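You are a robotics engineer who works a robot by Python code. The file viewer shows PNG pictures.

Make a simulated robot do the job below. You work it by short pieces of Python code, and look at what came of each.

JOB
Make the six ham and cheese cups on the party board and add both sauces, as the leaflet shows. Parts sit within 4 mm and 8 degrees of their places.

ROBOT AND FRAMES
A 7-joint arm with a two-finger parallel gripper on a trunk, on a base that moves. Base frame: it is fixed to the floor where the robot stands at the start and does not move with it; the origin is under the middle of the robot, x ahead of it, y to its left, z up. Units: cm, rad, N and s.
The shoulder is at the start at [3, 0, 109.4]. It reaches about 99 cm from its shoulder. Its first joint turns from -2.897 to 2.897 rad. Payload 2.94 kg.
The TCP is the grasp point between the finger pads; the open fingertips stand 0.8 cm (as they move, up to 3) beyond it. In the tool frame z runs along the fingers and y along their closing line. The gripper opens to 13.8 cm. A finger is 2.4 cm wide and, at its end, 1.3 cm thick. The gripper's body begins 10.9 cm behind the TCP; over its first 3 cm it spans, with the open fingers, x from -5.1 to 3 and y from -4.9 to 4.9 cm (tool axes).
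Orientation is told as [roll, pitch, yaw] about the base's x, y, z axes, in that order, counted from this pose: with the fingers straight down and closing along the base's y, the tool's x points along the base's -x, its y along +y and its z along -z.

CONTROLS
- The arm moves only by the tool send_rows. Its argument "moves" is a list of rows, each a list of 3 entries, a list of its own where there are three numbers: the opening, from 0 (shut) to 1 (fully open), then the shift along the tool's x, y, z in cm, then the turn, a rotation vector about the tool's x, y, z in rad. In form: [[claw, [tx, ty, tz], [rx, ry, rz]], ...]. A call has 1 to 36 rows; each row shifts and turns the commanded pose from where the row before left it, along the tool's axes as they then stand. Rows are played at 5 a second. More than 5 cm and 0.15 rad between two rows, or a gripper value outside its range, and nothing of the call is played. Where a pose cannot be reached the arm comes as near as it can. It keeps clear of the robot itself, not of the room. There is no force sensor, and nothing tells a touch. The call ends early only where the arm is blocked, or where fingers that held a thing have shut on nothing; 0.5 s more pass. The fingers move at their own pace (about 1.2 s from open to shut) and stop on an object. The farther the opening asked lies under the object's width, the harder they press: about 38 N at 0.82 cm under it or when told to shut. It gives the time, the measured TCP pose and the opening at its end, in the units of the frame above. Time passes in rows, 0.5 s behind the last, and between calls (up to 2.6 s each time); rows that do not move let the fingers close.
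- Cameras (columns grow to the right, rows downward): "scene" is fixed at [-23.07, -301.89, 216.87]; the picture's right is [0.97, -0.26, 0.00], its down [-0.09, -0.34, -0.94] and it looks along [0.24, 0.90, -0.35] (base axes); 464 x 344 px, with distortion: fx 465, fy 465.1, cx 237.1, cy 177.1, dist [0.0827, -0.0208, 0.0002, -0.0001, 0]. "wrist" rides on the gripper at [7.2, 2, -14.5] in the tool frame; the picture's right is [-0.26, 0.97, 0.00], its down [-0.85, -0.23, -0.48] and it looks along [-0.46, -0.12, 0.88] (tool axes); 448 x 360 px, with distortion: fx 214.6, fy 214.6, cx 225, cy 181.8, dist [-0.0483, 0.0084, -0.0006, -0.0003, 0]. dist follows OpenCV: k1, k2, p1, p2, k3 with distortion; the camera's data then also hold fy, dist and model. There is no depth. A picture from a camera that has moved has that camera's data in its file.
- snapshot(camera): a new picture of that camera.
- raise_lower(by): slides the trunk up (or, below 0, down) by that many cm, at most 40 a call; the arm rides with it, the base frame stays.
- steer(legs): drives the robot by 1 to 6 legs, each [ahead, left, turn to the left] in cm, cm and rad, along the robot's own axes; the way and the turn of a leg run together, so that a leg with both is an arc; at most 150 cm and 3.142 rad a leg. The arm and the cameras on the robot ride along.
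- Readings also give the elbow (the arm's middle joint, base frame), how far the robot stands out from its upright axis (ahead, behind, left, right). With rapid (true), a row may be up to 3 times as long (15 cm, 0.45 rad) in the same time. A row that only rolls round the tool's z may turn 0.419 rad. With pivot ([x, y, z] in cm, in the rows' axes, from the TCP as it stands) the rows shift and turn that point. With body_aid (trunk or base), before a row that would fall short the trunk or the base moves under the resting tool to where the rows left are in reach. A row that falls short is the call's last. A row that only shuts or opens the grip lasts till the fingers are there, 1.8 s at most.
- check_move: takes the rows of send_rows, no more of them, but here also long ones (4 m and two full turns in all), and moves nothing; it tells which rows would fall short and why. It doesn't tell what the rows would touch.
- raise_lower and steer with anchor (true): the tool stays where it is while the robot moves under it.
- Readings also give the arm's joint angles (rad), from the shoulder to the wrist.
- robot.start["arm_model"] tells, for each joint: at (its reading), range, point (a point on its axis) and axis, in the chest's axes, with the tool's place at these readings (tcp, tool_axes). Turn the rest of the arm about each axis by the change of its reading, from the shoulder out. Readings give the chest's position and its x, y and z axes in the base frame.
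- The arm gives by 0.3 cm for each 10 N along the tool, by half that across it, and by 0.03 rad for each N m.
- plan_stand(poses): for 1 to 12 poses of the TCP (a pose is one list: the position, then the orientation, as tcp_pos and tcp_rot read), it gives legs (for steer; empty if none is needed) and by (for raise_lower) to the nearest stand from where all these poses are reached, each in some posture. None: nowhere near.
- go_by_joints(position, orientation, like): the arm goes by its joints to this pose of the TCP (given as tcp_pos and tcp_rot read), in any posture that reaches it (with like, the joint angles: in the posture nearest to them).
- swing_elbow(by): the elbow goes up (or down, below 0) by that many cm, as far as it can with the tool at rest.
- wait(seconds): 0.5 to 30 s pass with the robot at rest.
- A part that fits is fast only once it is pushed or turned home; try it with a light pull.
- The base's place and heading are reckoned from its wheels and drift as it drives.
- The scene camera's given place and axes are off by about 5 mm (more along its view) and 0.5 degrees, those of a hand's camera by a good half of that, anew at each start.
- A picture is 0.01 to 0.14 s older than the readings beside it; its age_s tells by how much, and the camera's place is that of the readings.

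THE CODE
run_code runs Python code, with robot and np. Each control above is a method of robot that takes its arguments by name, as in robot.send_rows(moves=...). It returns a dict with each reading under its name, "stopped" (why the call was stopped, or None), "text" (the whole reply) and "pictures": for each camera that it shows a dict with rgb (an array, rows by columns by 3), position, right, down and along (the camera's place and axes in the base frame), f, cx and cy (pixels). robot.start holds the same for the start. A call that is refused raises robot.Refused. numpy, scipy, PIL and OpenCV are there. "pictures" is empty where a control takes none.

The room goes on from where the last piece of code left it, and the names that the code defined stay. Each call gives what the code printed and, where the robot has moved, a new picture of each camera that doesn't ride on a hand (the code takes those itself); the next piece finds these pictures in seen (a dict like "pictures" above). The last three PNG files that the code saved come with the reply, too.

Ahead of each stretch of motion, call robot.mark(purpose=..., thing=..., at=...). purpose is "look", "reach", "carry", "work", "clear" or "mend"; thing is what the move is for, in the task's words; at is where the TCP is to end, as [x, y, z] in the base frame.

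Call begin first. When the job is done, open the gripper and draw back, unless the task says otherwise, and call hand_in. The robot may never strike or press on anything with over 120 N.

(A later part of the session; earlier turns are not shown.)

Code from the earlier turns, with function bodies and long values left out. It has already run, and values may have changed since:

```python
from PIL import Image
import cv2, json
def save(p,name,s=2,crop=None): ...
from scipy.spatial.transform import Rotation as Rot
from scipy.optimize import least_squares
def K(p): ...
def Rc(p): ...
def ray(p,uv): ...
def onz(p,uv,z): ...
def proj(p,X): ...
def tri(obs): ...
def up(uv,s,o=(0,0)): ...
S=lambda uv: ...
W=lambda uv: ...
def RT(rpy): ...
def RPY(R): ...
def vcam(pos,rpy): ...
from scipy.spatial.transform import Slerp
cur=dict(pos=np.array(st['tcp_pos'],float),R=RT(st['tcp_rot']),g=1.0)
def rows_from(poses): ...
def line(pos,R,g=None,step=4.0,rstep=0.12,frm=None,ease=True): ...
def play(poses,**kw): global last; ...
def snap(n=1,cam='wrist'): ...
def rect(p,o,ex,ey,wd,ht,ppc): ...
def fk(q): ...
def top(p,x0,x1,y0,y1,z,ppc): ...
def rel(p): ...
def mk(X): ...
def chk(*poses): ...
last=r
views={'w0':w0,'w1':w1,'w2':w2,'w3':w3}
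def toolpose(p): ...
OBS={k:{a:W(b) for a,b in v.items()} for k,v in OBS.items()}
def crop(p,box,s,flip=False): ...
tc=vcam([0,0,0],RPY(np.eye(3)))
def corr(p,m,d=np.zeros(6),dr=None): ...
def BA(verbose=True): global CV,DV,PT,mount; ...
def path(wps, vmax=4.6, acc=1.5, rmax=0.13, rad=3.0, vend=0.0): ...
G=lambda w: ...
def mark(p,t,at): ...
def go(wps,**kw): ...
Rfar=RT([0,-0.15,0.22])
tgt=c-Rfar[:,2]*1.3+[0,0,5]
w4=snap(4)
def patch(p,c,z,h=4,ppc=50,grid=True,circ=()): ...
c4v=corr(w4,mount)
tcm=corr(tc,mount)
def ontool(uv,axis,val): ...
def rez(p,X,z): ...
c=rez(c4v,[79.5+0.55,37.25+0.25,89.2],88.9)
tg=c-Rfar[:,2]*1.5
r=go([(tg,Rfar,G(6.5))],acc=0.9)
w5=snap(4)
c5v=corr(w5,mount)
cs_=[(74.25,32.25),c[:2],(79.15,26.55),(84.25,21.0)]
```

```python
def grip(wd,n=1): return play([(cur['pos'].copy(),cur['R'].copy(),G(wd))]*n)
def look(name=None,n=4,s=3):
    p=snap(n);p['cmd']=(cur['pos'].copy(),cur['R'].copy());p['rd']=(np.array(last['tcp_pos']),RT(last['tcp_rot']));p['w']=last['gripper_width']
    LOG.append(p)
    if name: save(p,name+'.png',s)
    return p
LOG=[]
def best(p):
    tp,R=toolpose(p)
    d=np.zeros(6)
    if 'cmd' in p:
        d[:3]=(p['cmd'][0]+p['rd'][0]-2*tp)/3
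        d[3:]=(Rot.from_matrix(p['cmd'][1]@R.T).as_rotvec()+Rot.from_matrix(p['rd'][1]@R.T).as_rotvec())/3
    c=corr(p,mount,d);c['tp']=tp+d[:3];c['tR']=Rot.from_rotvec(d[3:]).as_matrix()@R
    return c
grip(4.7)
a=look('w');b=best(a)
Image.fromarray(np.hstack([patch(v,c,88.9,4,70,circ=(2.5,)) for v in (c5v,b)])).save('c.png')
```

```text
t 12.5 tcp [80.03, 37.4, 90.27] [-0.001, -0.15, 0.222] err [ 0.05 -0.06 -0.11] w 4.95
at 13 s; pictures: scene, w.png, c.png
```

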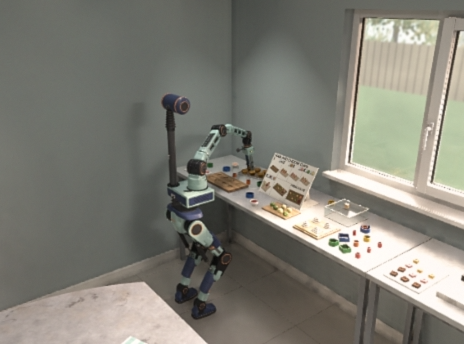

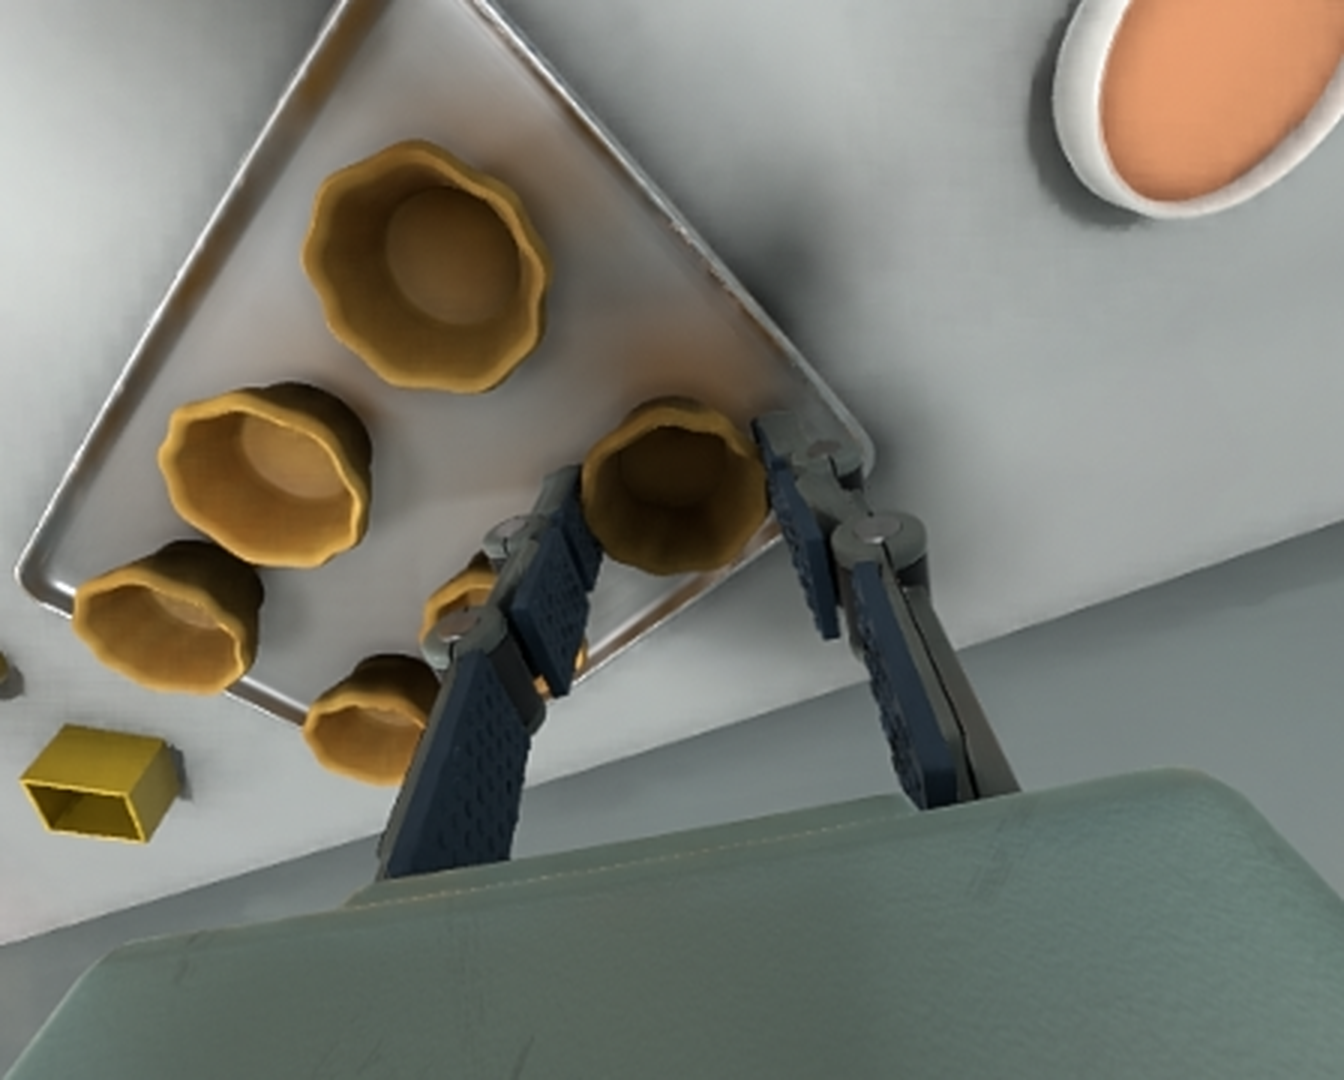

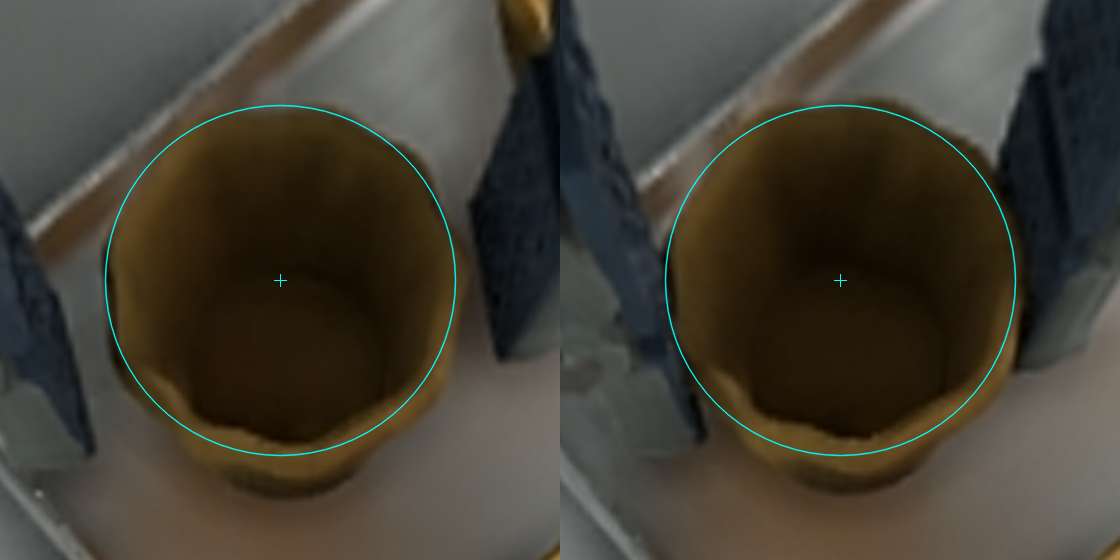

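```python
RfarP=RT([0,-0.15,0.35])
h=PT['hb0'].copy()
hov=h+[0,0,2.7+3.0]-RfarP[:,2]*1.45
mark('carry','pastry cup',hov-[0,0,3.3])
g=cur['g']
go([(cur['pos']+[0,0,7.5],Rfar,g),(hov+[1,0.3,2.5],RfarP,g),(hov,RfarP,g)],rad=3.5)
a1=look('w');b1=best(a1)
HN=['hb0','hb1','hb2','hb3','hf0','hf1','hf2','hf3']
def holesimg(b,z=None,r=1.85,H=None):
    H=H or PT
    ims=[patch(b,H[k],z or H[k][2],3,55,circ=(r,)) for k in HN]
    Image.fromarray(np.vstack([np.hstack(ims[:4]),np.hstack(ims[4:])])).save('h.png')
holesimg(b1)
Image.fromarray(np.hstack([crop(v,(180,115,270,205),8) for v in (a,a1)])).save('c.png')
```

```text
t 15.2 tcp [52.27, 29.02, 95.16] [0.002, -0.149, 0.347] err [-0.11 -0.05 -0.05] w 4.95
Traceback (most recent call last):
  File "code17", line 14, in <module>
    holesimg(b1)
    ~~~~~~~~^^^^
  File "code17", line 13, in holesimg
    Image.fromarray(np.vstack([np.hstack(ims[:4]),np.hstack(ims[4:])])).save('h.png')
                               ~~~~~~~~~^^^^^^^^^
ValueError: all the input array dimensions except for the concatenation axis must match exactly, but along dimension 0, the array at index 0 has size 330 and the array at index 3 has size 329
at 15 s; pictures: scene, w.png
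```

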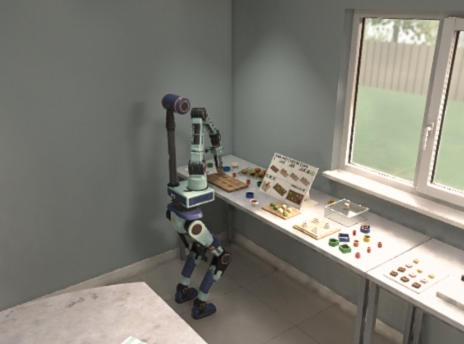

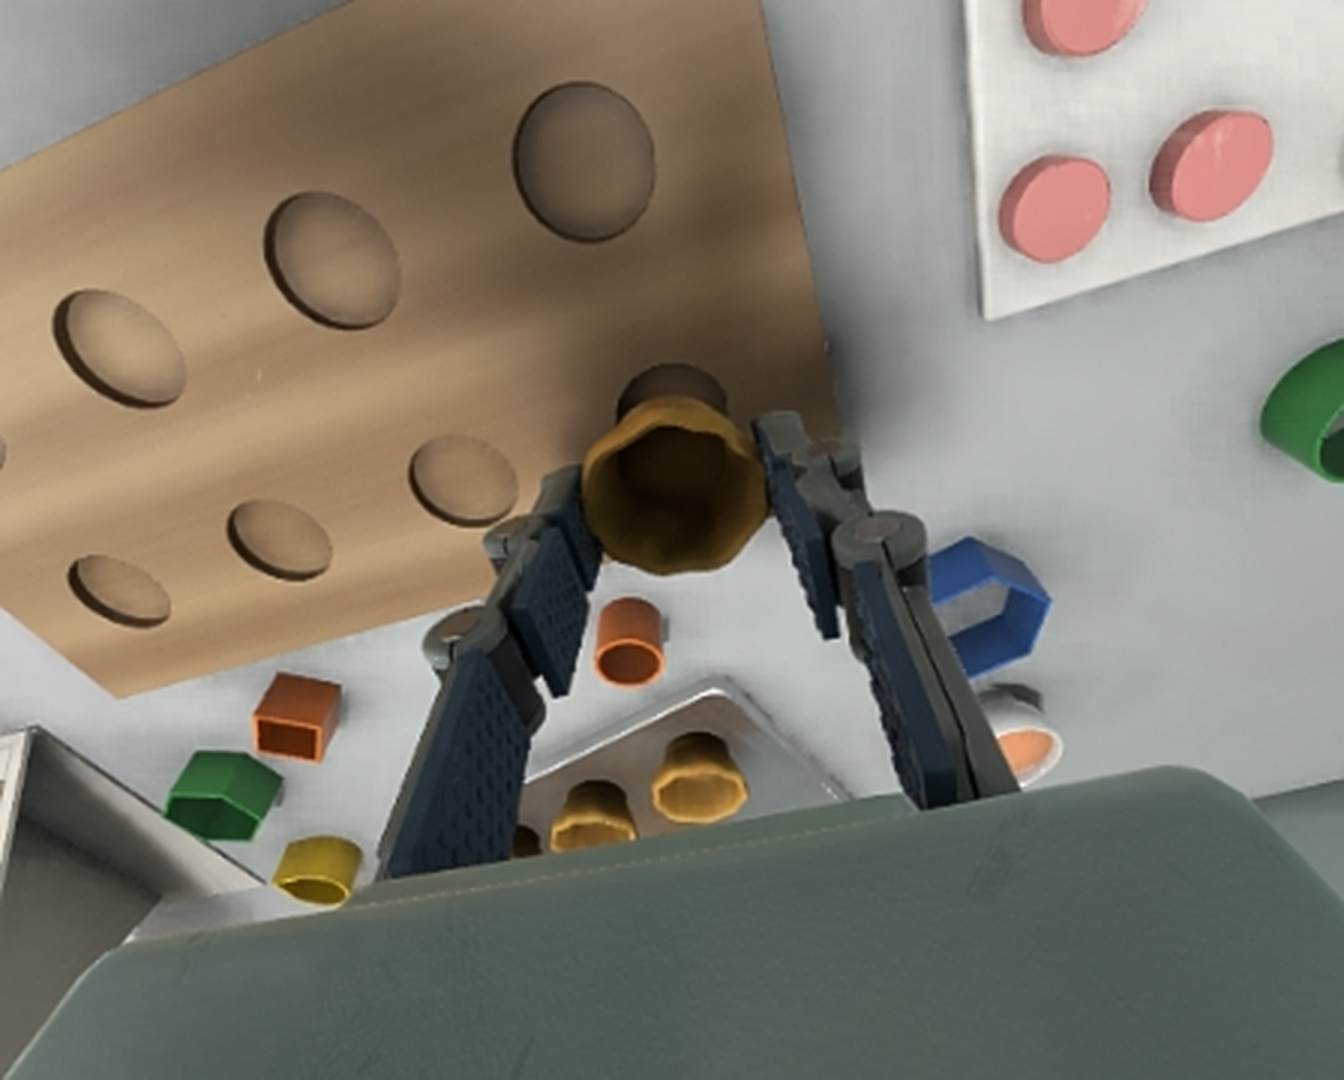

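```python
from scipy.ndimage import map_coordinates, gaussian_filter1d
def rect(p,o,ex,ey,wd,ht,ppc):
    xs,ys=np.meshgrid((np.arange(int(round(wd*ppc)))+.5)/ppc,(np.arange(int(round(ht*ppc)))+.5)/ppc)
    X=np.array(o)+xs[...,None]*np.array(ex)+ys[...,None]*np.array(ey)
    m=proj(p,X).astype(np.float32)
    return cv2.remap(p['rgb'],m[...,0],m[...,1],cv2.INTER_CUBIC)
def grid(bp,sp=8.0):
    x,y,z,th=bp[:4];u=np.array([np.cos(th),np.sin(th),0]);v=np.array([-u[1],u[0],0])
    return {f'h{a}{i}':np.array([x,y,z])+u*sp*(0.5 if a=='b' else -0.5)+v*sp*(1.5-i) for a in 'bf' for i in range(4)}
def samp(p,X,img):
    m=proj(p,X); return map_coordinates(img,[m[...,1],m[...,0]],order=3,mode='nearest'),m
def fitboard(p,names,bp,r=1.87,fixz=False):
    gray=np.log(p['rgb'].astype(float).mean(2)+5);bp=np.array(bp,float)
    rgb=p['rgb'].astype(float); br=rgb[...,2]/(rgb[...,0]+1)
    for win in (0.5,0.25):
        E=[];Hh=grid(bp)
        for k in names:
            an=np.linspace(0,2*np.pi,48,endpoint=False);rs=np.arange(r-win,r+win,0.01)
            X=Hh[k]+np.stack([np.cos(an),np.sin(an),0*an],-1)[:,None]*rs[None,:,None]
            v,m=samp(p,X,gray);d=gaussian_filter1d(v,2,axis=1,order=1,mode='nearest');j=d.argmax(1)
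            bq,_=samp(p,X,br)
            for i in range(48):
                uv=m[i,j[i]]
                if 3<j[i]<len(rs)-4 and d[i,j[i]]>0.004 and 2<uv[0]<445 and 2<uv[1]<357 and bq[i].min()>0.42 and bq[i].max()<0.85: E.append((k,uv))
        uv=np.array([e_[1] for e_ in E]);dd=ray(p,uv);o=p['position']
        def f(x):
            z=bp[2] if fixz else x[2]
            Hh=grid([x[0],x[1],z,x[3]]);X=o+dd*((z-o[2])/dd[:,2])[:,None]
            return np.linalg.norm(X-np.array([Hh[e_[0]] for e_ in E]),axis=1)-x[4]
        s_=least_squares(f,np.r_[bp,r],loss='cauchy',f_scale=0.04)
        z0=bp[2];bp=s_.x[:4].copy();r=s_.x[4]
        if fixz: bp[2]=z0
    print('board',np.round(bp,3).tolist(),'r',round(r,3),'n',len(E),'mad',round(np.median(abs(s_.fun)),3));return bp
bp0=np.r_[np.mean([PT[k] for k in HN],0),0.393];print(bp0)
bp3=fitboard(CV['w3'],HN,bp0)
bp1=fitboard(b1,HN[:7],bp0)
holesimg(b1,H=grid(bp1))
Image.fromarray(np.hstack([(255*(crop(v,(180,115,270,205),8)/255)**0.6).astype(np.uint8) for v in (a,a1)])).save('c.png')
Image.fromarray(crop(a1,(170,230,270,295),12)[::-1,::-1]).save('d.png')
```

```text
[53.49 16.56 88.08  0.39]
board [53.541, 16.572, 88.127, 0.394] r 1.986 n 343 mad 0.02
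board [53.616, 16.581, 88.217, 0.392] r 1.966 n 171 mad 0.011
at 15 s; pictures: h.png, c.png, d.png
```

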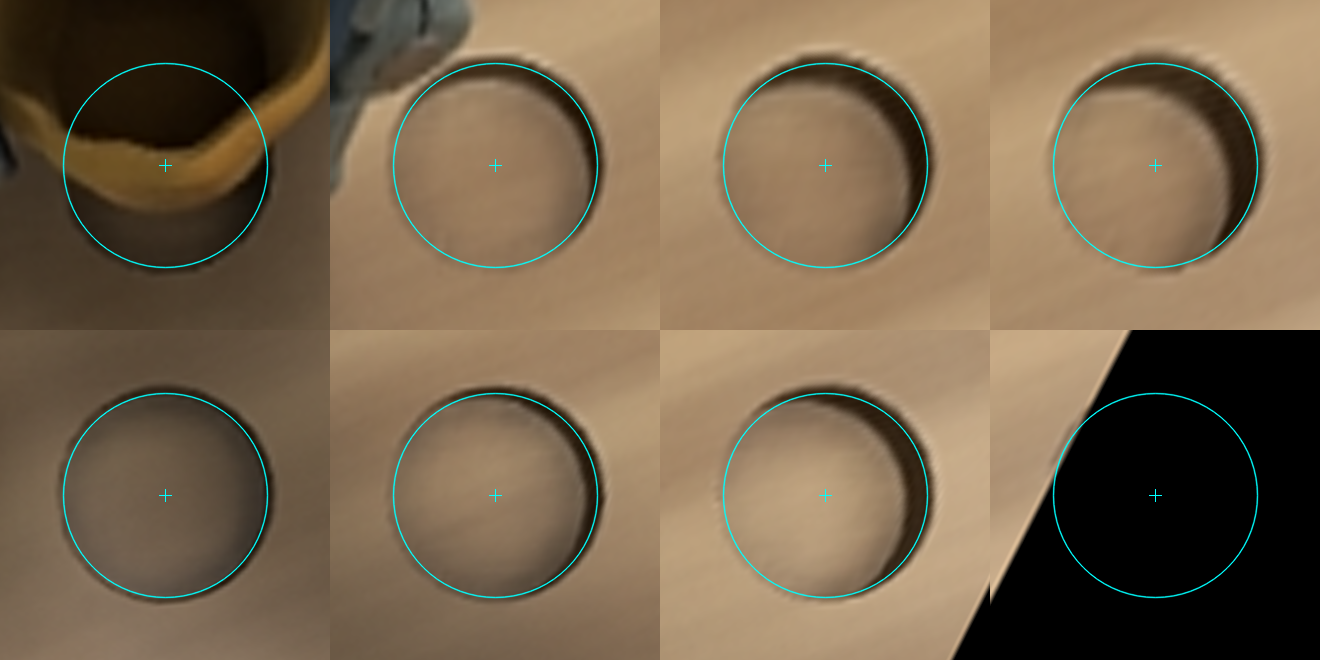

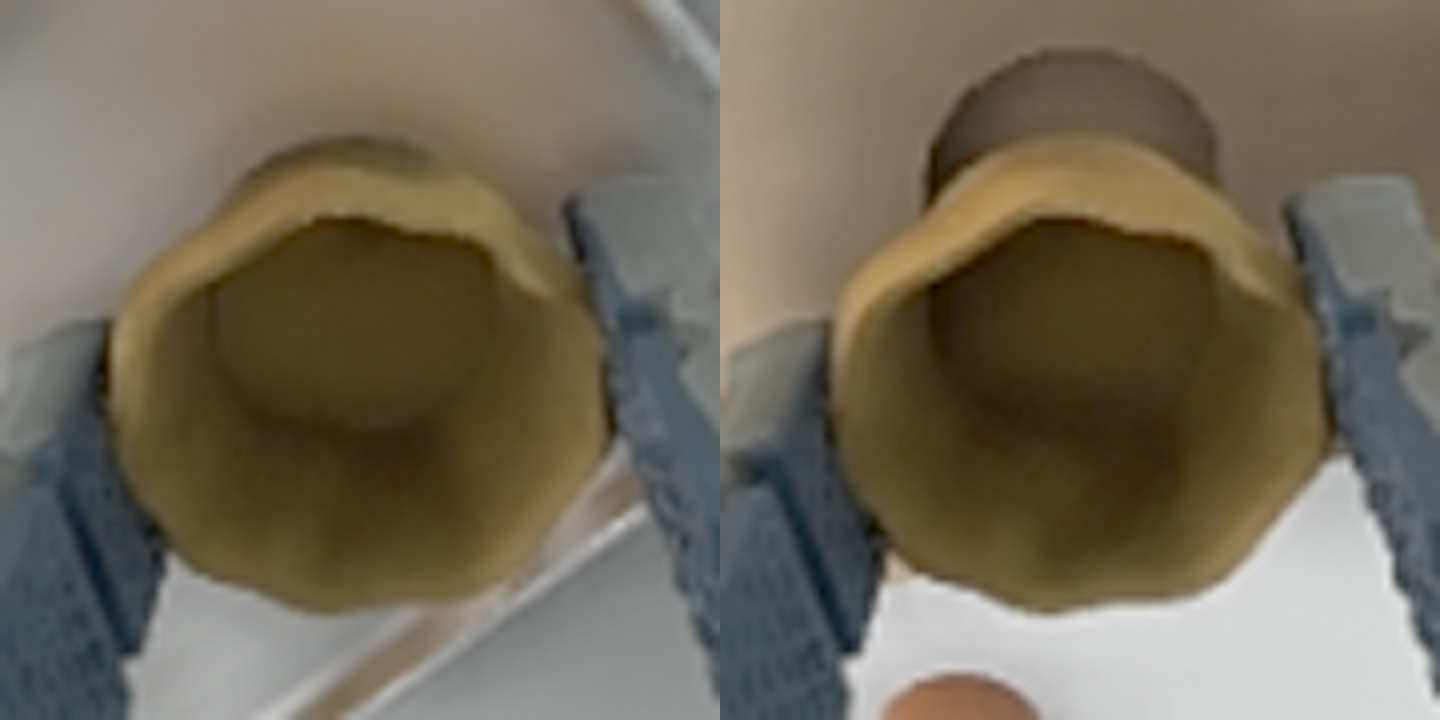

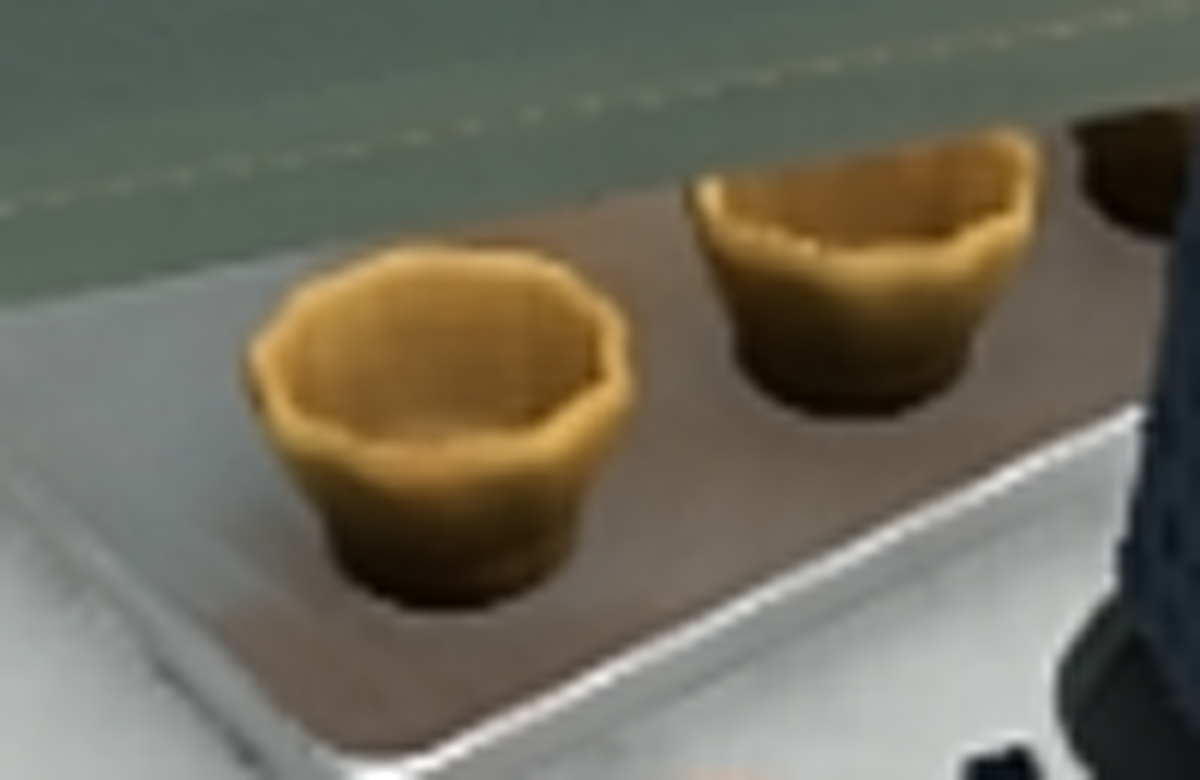

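```python
def circ3(c,r,n=72):
    an=np.linspace(0,2*np.pi,n,endpoint=False);return np.array(c,float)+r*np.stack([np.cos(an),np.sin(an),0*an],-1)
def overlay(p,c,prof,size=460,span=3.8,gam=0.7):
    c=np.array(c,float);q=proj(p,circ3(c-[0,0,1],span));m=(q.max(0)+q.min(0))/2;hw=(q.max(0)-q.min(0)).max()/2;s_=size/(2*hw)
    xs,ys=np.meshgrid(np.arange(size),np.arange(size))
    im=cv2.remap(p['rgb'],(xs/s_+m[0]-hw).astype(np.float32),(ys/s_+m[1]-hw).astype(np.float32),cv2.INTER_CUBIC)
    im=(255*(im/255)**gam).astype(np.uint8)
    for (dz,r_),col in zip(prof,[(0,255,255),(255,0,255),(0,255,0),(255,0,0),(0,0,255)]):
        for u in (proj(p,circ3(c+[0,0,dz],r_,48))-m+hw)*s_: cv2.circle(im,(int(round(u[0])),int(round(u[1]))),1,col,-1)
    return im
CUP=[(0,2.55),(-2.1,1.6),(-2.7,1.72)]
c0=np.array([74.1,32.3,88.9])
H1=grid(bp1)
held=b1['tp']+b1['tR']@(b['tR'].T@(c+[-0.05,0,0]-b['tp']));print(held,H1['hb0'],b1['tp'])
ims=[overlay(v,c0,CUP) for v in (CV['w3'],c4v,b,b1)]+[overlay(b,c,CUP),overlay(b1,held,CUP)]
Image.fromarray(np.vstack([np.hstack(ims[:3]),np.hstack(ims[3:])])).save('c.png')
```

```text
[52.46 29.13 93.8 ] [52.72 29.2  88.22] [52.31 29.03 95.2 ]
at 15 s; pictures: c.png
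```

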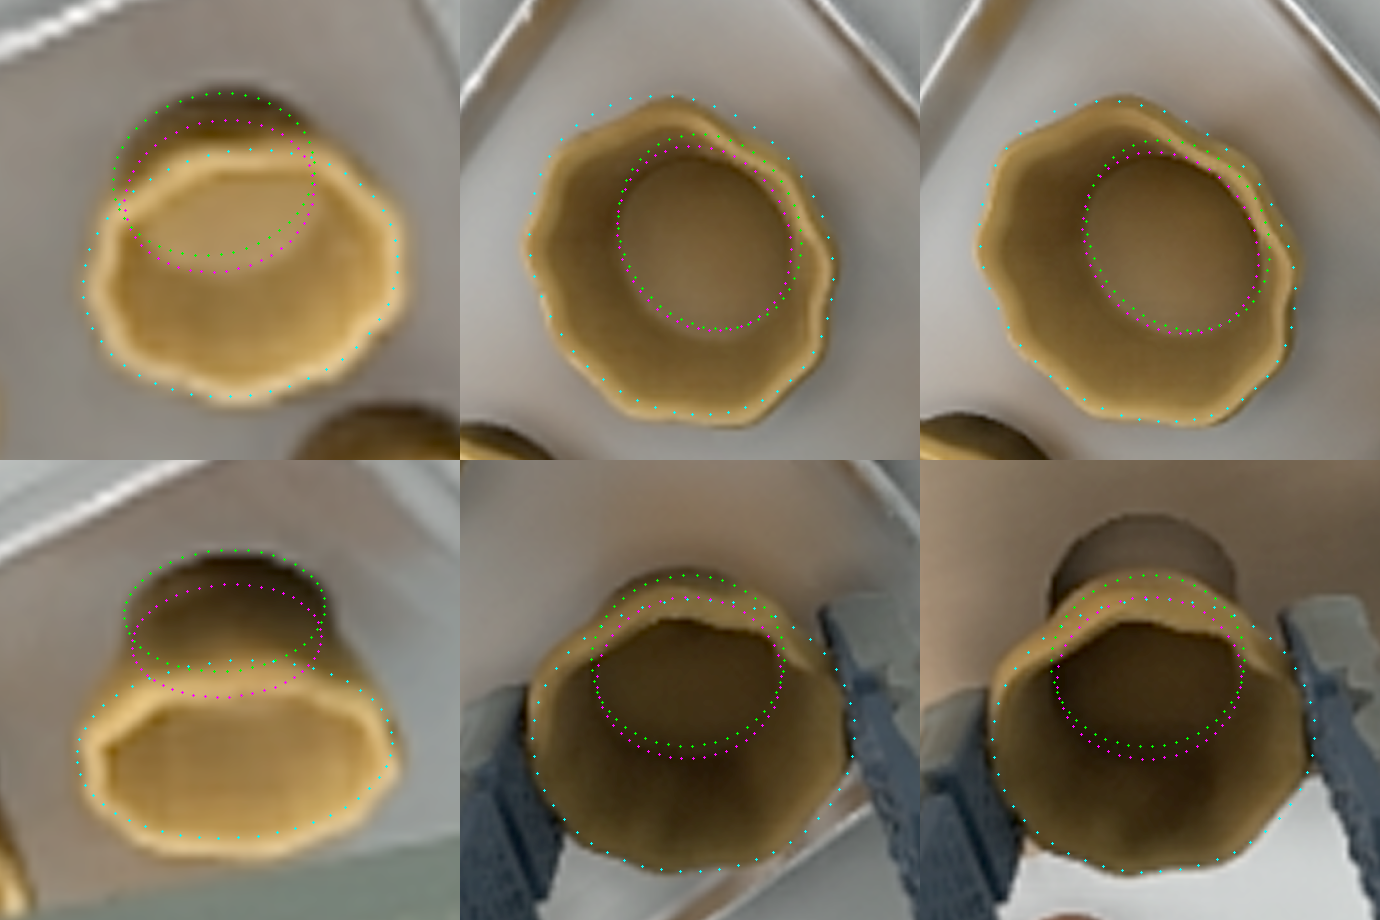

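```python
p0=cur['pos'].copy();d=np.array([0.27,0.08,0])
go([(p0+d-[0,0,1.5],RfarP,g),(p0+d-[0,0,3.38],RfarP,g)],acc=0.5)
a2=look('w');b2=best(a2)
bp2=fitboard(b2,['hb1','hb2','hb3','hf0','hf1','hf2'],bp0);H2=grid(bp2)
Image.fromarray(np.hstack([overlay(b1,held,CUP,600),overlay(b2,H2['hb0']+[0,0,2.2],CUP+[(-2.2,1.95)],600)])).save('c.png')
```

```text
t 16.7 tcp [52.7, 29.1, 91.77] [0.004, -0.149, 0.347] err [ 0.05 -0.05 -0.06] w 4.87
board [53.691, 16.636, 88.257, 0.393] r 1.967 n 139 mad 0.012
at 17 s; pictures: scene, w.png, c.png
```

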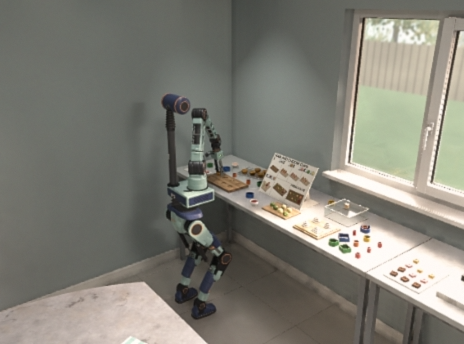

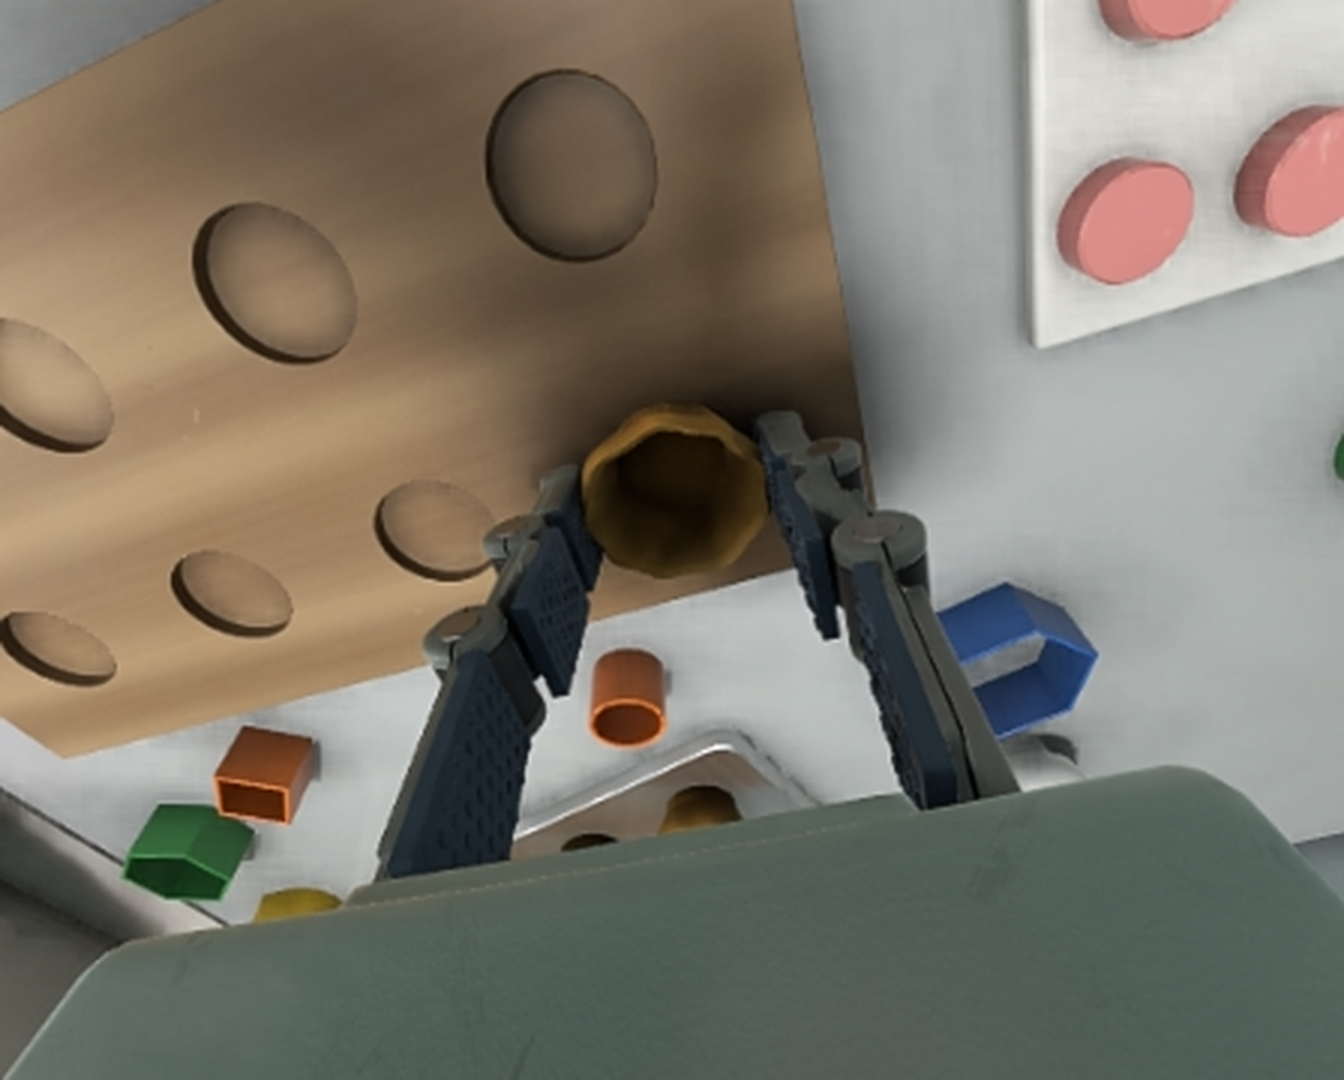

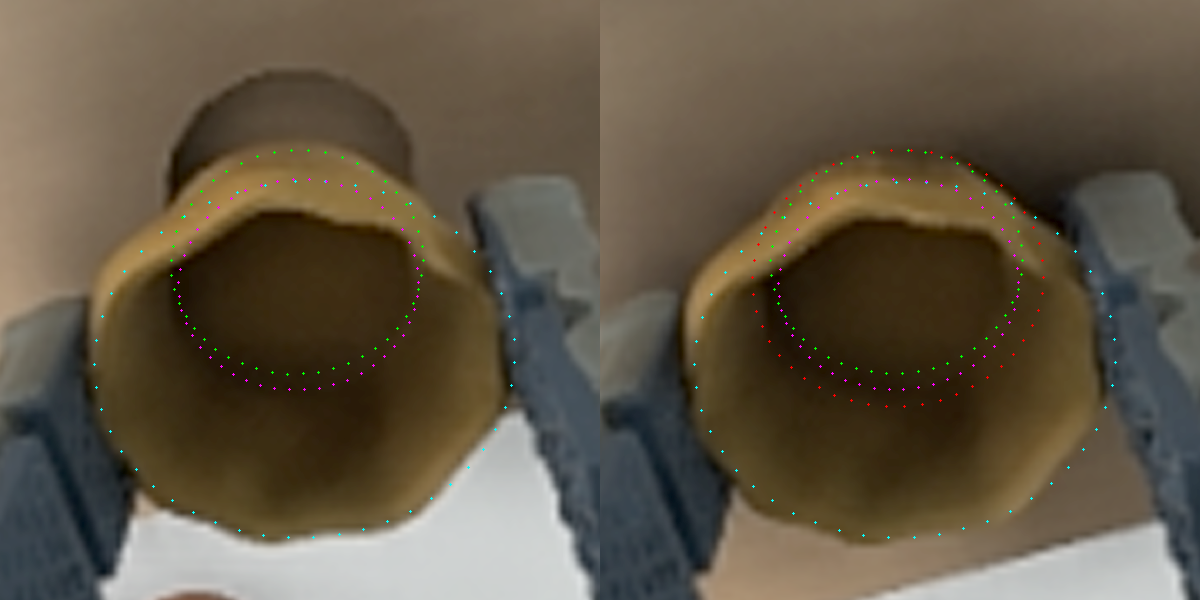

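```python
CP={'c3':[85.04,31.8,88.9],'c5':[89.98,26.1,88.9],'c0':[74.15,32.3,88.9],'c2':[79.05,26.65,88.9],'c4':[84.1,21.15,88.9]}
ims=[overlay(b,CP[k],CUP) for k in CP]+[overlay(c4v,np.array(CP['c3'])+[.1,0,0],CUP)]
Image.fromarray(np.vstack([np.hstack(ims[:3]),np.hstack(ims[3:])])).save('c.png')
```

```text
at 17 s; pictures: c.png
```

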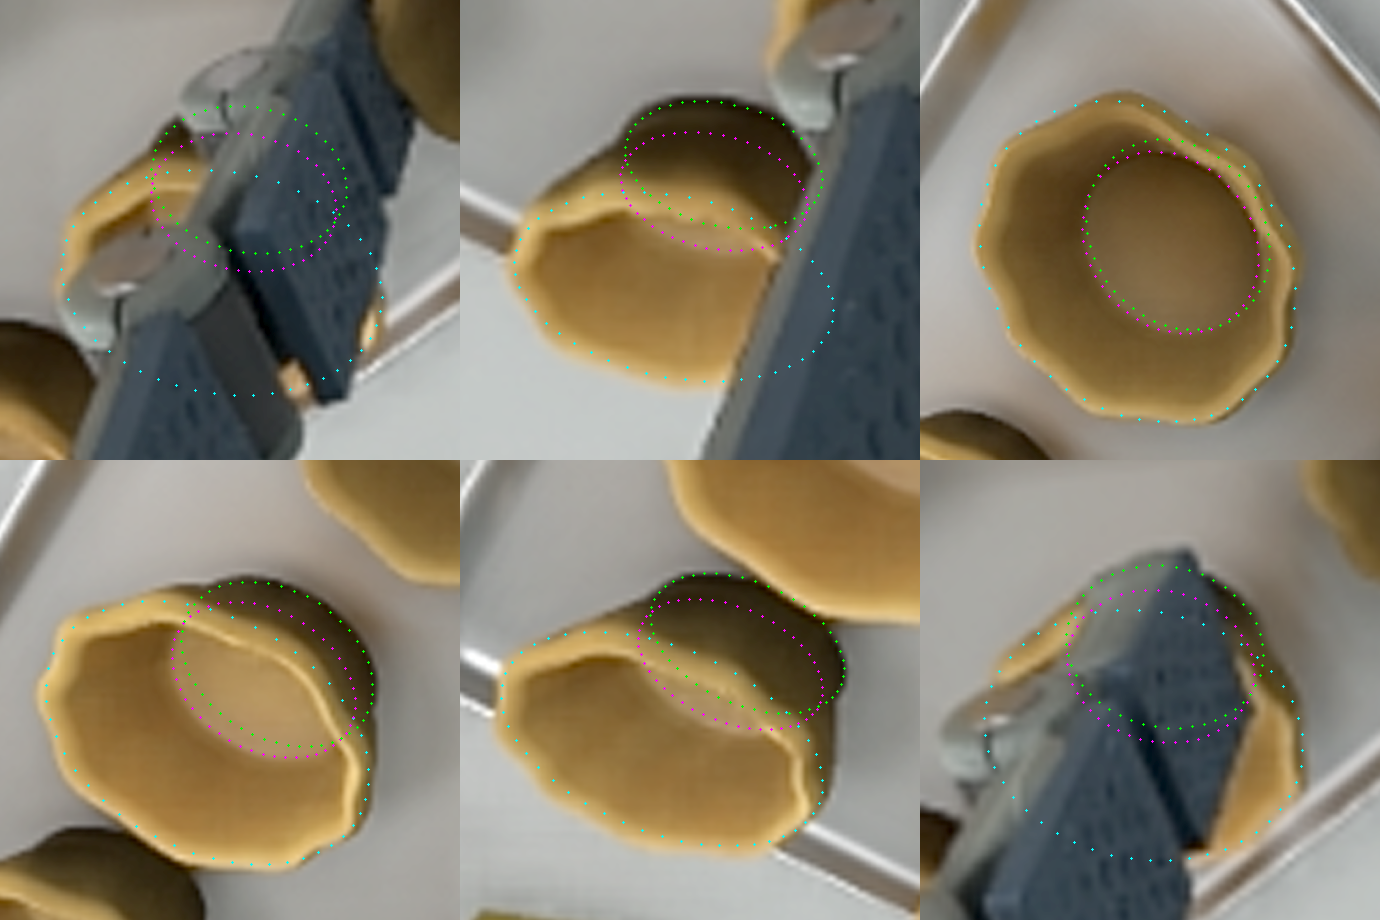

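```python
CP={'c3':[84.95,31.8,88.9],'c5':[89.9,26.15,88.9],'c0':[74.15,32.3,88.9],'c2':[79.0,26.65,88.9],'c4':[84.1,21.15,88.9]}
def release(thing,wd,up_=5.0,shift=(0,0,0),n=1):
    p=cur['pos'].copy();R=cur['R'].copy();t=p+[0,0,up_]+np.array(shift);mark('clear',thing,t)
    wp=[(t,R,G(wd))] if not np.any(shift) else [(p+[0,0,up_*0.7],R,G(wd)),(t,R,G(wd))]
    return play([(p,R,G(wd))]*n+path(wp,rad=1.5))
def reach(thing,tg,R,wd,h=5.5,acc=1.3):
    mark('reach',thing,tg)
    return go([(tg+[0,0,h],R,G(wd)),(tg,R,G(wd))],rad=2.2,acc=acc)
release('pastry cup',6.5)
a3=look();b3=best(a3)
bp=fitboard(b3,['hb1','hb2','hb3','hf0','hf1','hf2'],bp0);H=grid(bp)
i1=overlay(b3,H['hb0']+[0,0,2.2],CUP+[(-2.2,1.95)],600)
Rfar=RT([0,-0.15,0.18])
c=np.array(CP['c3'])
reach('pastry cup',c-Rfar[:,2]*1.45,Rfar,6.5,h=6)
a=look('w');b=best(a)
Image.fromarray(np.hstack([i1,overlay(b,c,CUP,600)])).save('c.png')
```

```text
t 18.4 tcp [52.88, 29.18, 96.73] [0.004, -0.149, 0.347] err [ 0.23  0.03 -0.1 ] w 6.5
board [53.703, 16.609, 88.202, 0.392] r 1.967 n 163 mad 0.012
t 21.2 tcp [84.77, 31.72, 90.04] [-0.001, -0.15, 0.182] err [ 0.03 -0.04 -0.29] w 6.5
at 21 s; pictures: scene, w.png, c.png
```

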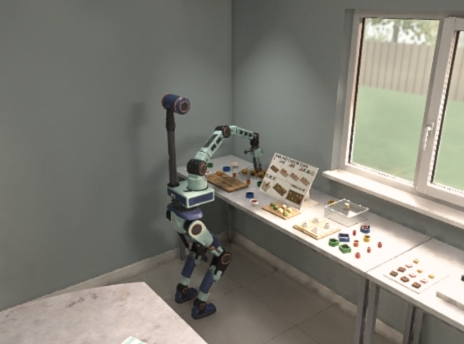

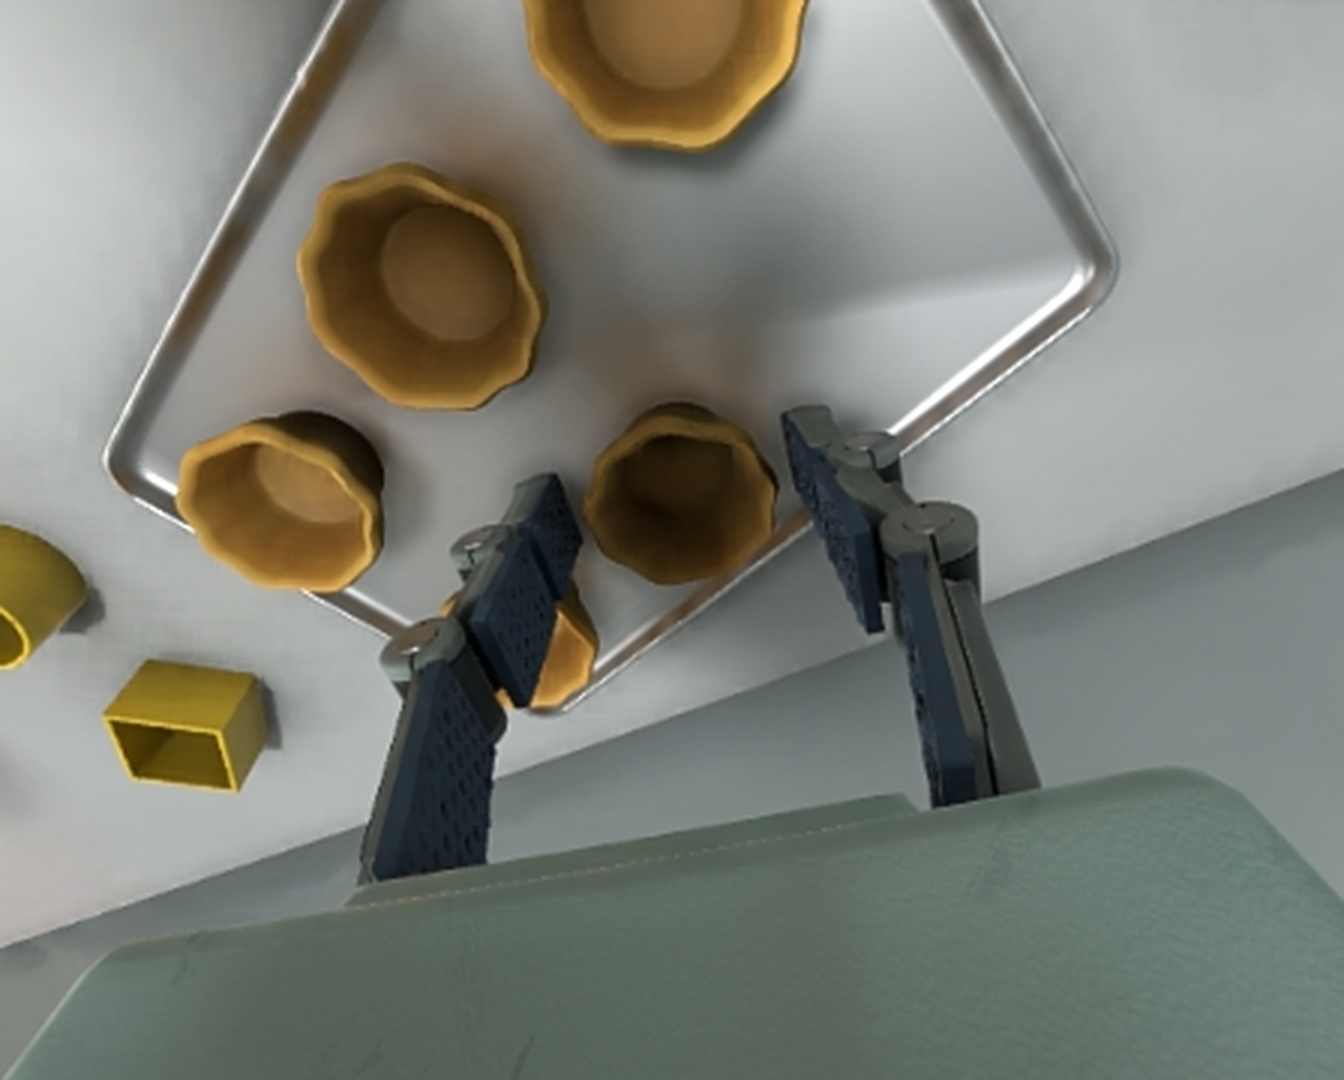

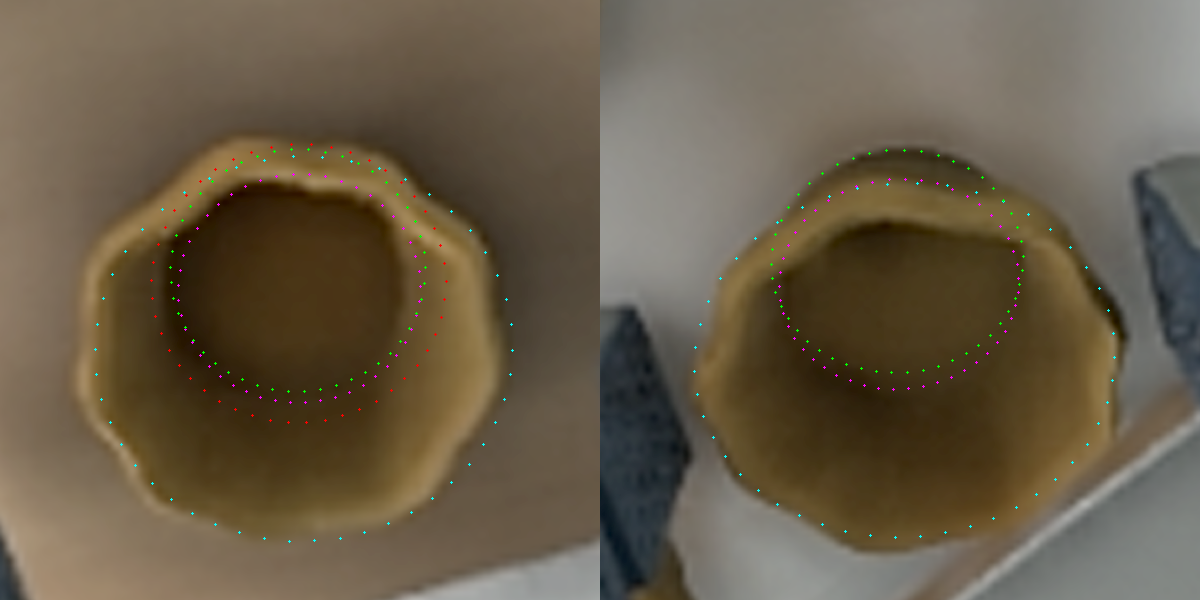

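```python
BP=np.array([53.68,16.61,88.2,0.392]);HW=grid(BP)
def carrycup(c,hn,Rp,names,wd=4.7):
    global held,b1,H,b,inh
    grip(wd);b=best(look());inh=b['tR'].T@(np.array(c)-b['tp']);print('inhand',inh)
    assert last['gripper_width']>wd+0.08
    hov=HW[hn]+[0,0,2.7+2.6]-Rp@inh
    mark('carry','pastry cup',hov-[0,0,3.1]);g=cur['g']
    p=cur['pos'];d=(p-hov)*[1,1,0];d/=np.linalg.norm(d)
    go([(p+[0,0,7.0]-d*0.7,cur['R'],g),(hov+d*0.6+[0,0,2.5],Rp,g),(hov,Rp,g)],rad=3.5,acc=1.3)
    b1=best(look('w'));H=grid(fitboard(b1,names,BP))
    held=b1['tp']+b1['tR']@inh;print('held',held,'hole',H[hn])
    Image.fromarray(np.hstack([overlay(b,c,CUP,600),overlay(b1,held,CUP,600)])).save('c.png')
carrycup(c,'hb1',RfarP,['hb2','hb3','hf0','hf1','hf2','hf3'])
Image.fromarray(overlay(b1,H['hb0']+[0,0,2.2],CUP+[(-2.2,1.95)],600)).save('d.png')
```

```text
t 22.3 tcp [84.77, 31.72, 90.04] [-0.001, -0.15, 0.182] err [ 0.03 -0.04 -0.29] w 5.09
inhand [-0.04  0.02  1.27]
t 25.1 tcp [55.7, 21.75, 94.73] [0.0, -0.148, 0.354] err [ 0.06  0.01 -0.02] w 5.09
board [53.712, 16.614, 88.111, 0.394] r 1.97 n 162 mad 0.011
held [55.89 21.84 93.45] hole [55.87 21.84 88.11]
at 25 s; pictures: scene, w.png, c.png, d.png
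```

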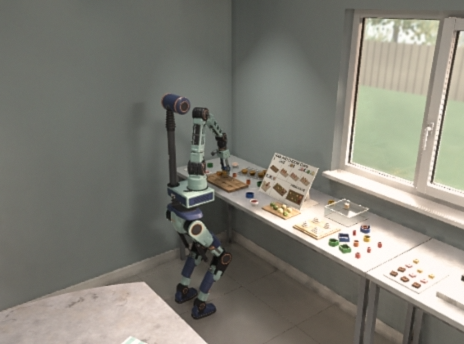

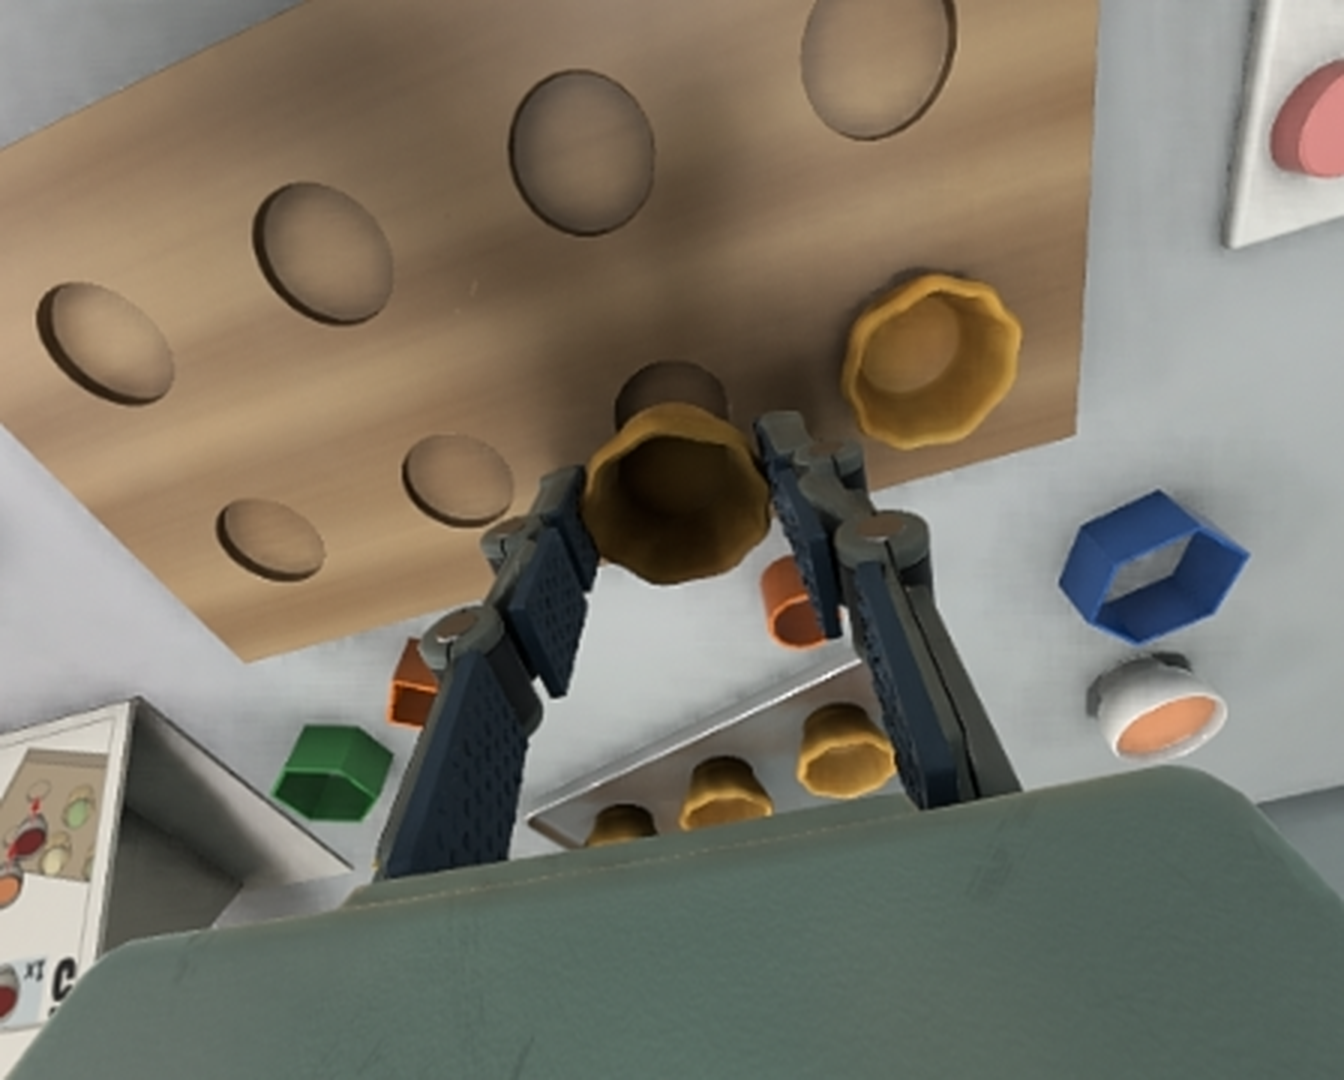

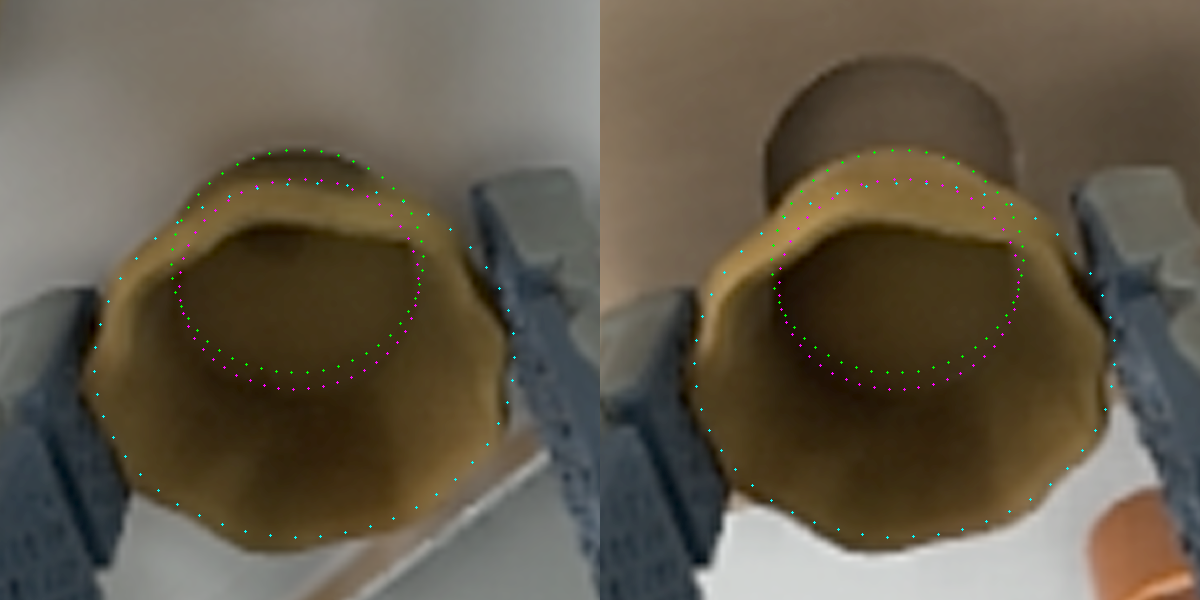

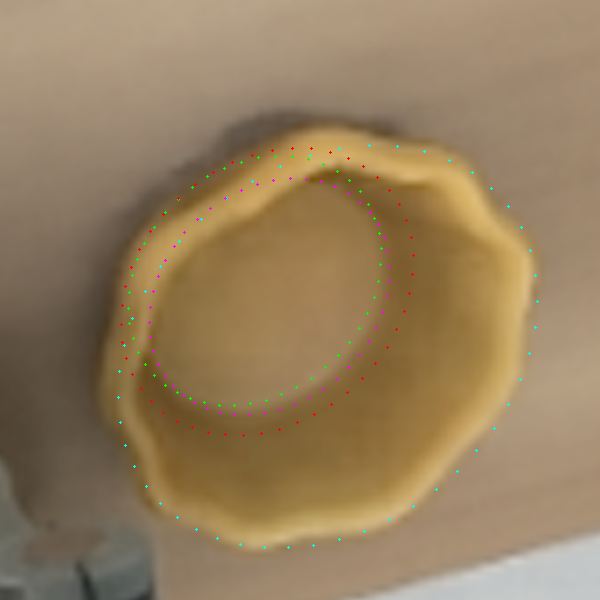

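```python
def setdown(hn,names,adj=(0,0),dz=2.28,prof=None):
    global b2,H2
    prof=prof or CUP
    d=H[hn]+[0,0,dz]-held; d[:2]+=adj; print('d',d)
    p0=cur['pos'].copy();R=cur['R'];g=cur['g']
    go([(p0+d*[1,1,0.45],R,g),(p0+d,R,g)],acc=0.5)
    b2=best(look('w'));H2=grid(fitboard(b2,names,BP))
    hd=b2['tp']+b2['tR']@(b1['tR'].T@(held-b1['tp']));print('rel to hole',hd-H2[hn])
    Image.fromarray(np.hstack([overlay(b1,held,prof,460),overlay(b2,hd,prof,460),overlay(b2,H2[hn]+[0,0,dz-0.08],prof+[(-dz+0.08,1.95)],460)])).save('c.png')
setdown('hb1',['hb2','hb3','hf0','hf1','hf2','hf3'],adj=(-0.02,0.04))
```

```text
d [-0.04  0.04 -3.05]
t 26.4 tcp [55.62, 21.68, 91.55] [0.0, -0.147, 0.354] err [ 0.02 -0.1  -0.15] w 5.09
board [53.655, 16.57, 88.14, 0.391] r 1.968 n 149 mad 0.011
rel to hole [-0.04  0.04  2.24]
at 26 s; pictures: scene, w.png, c.png
```

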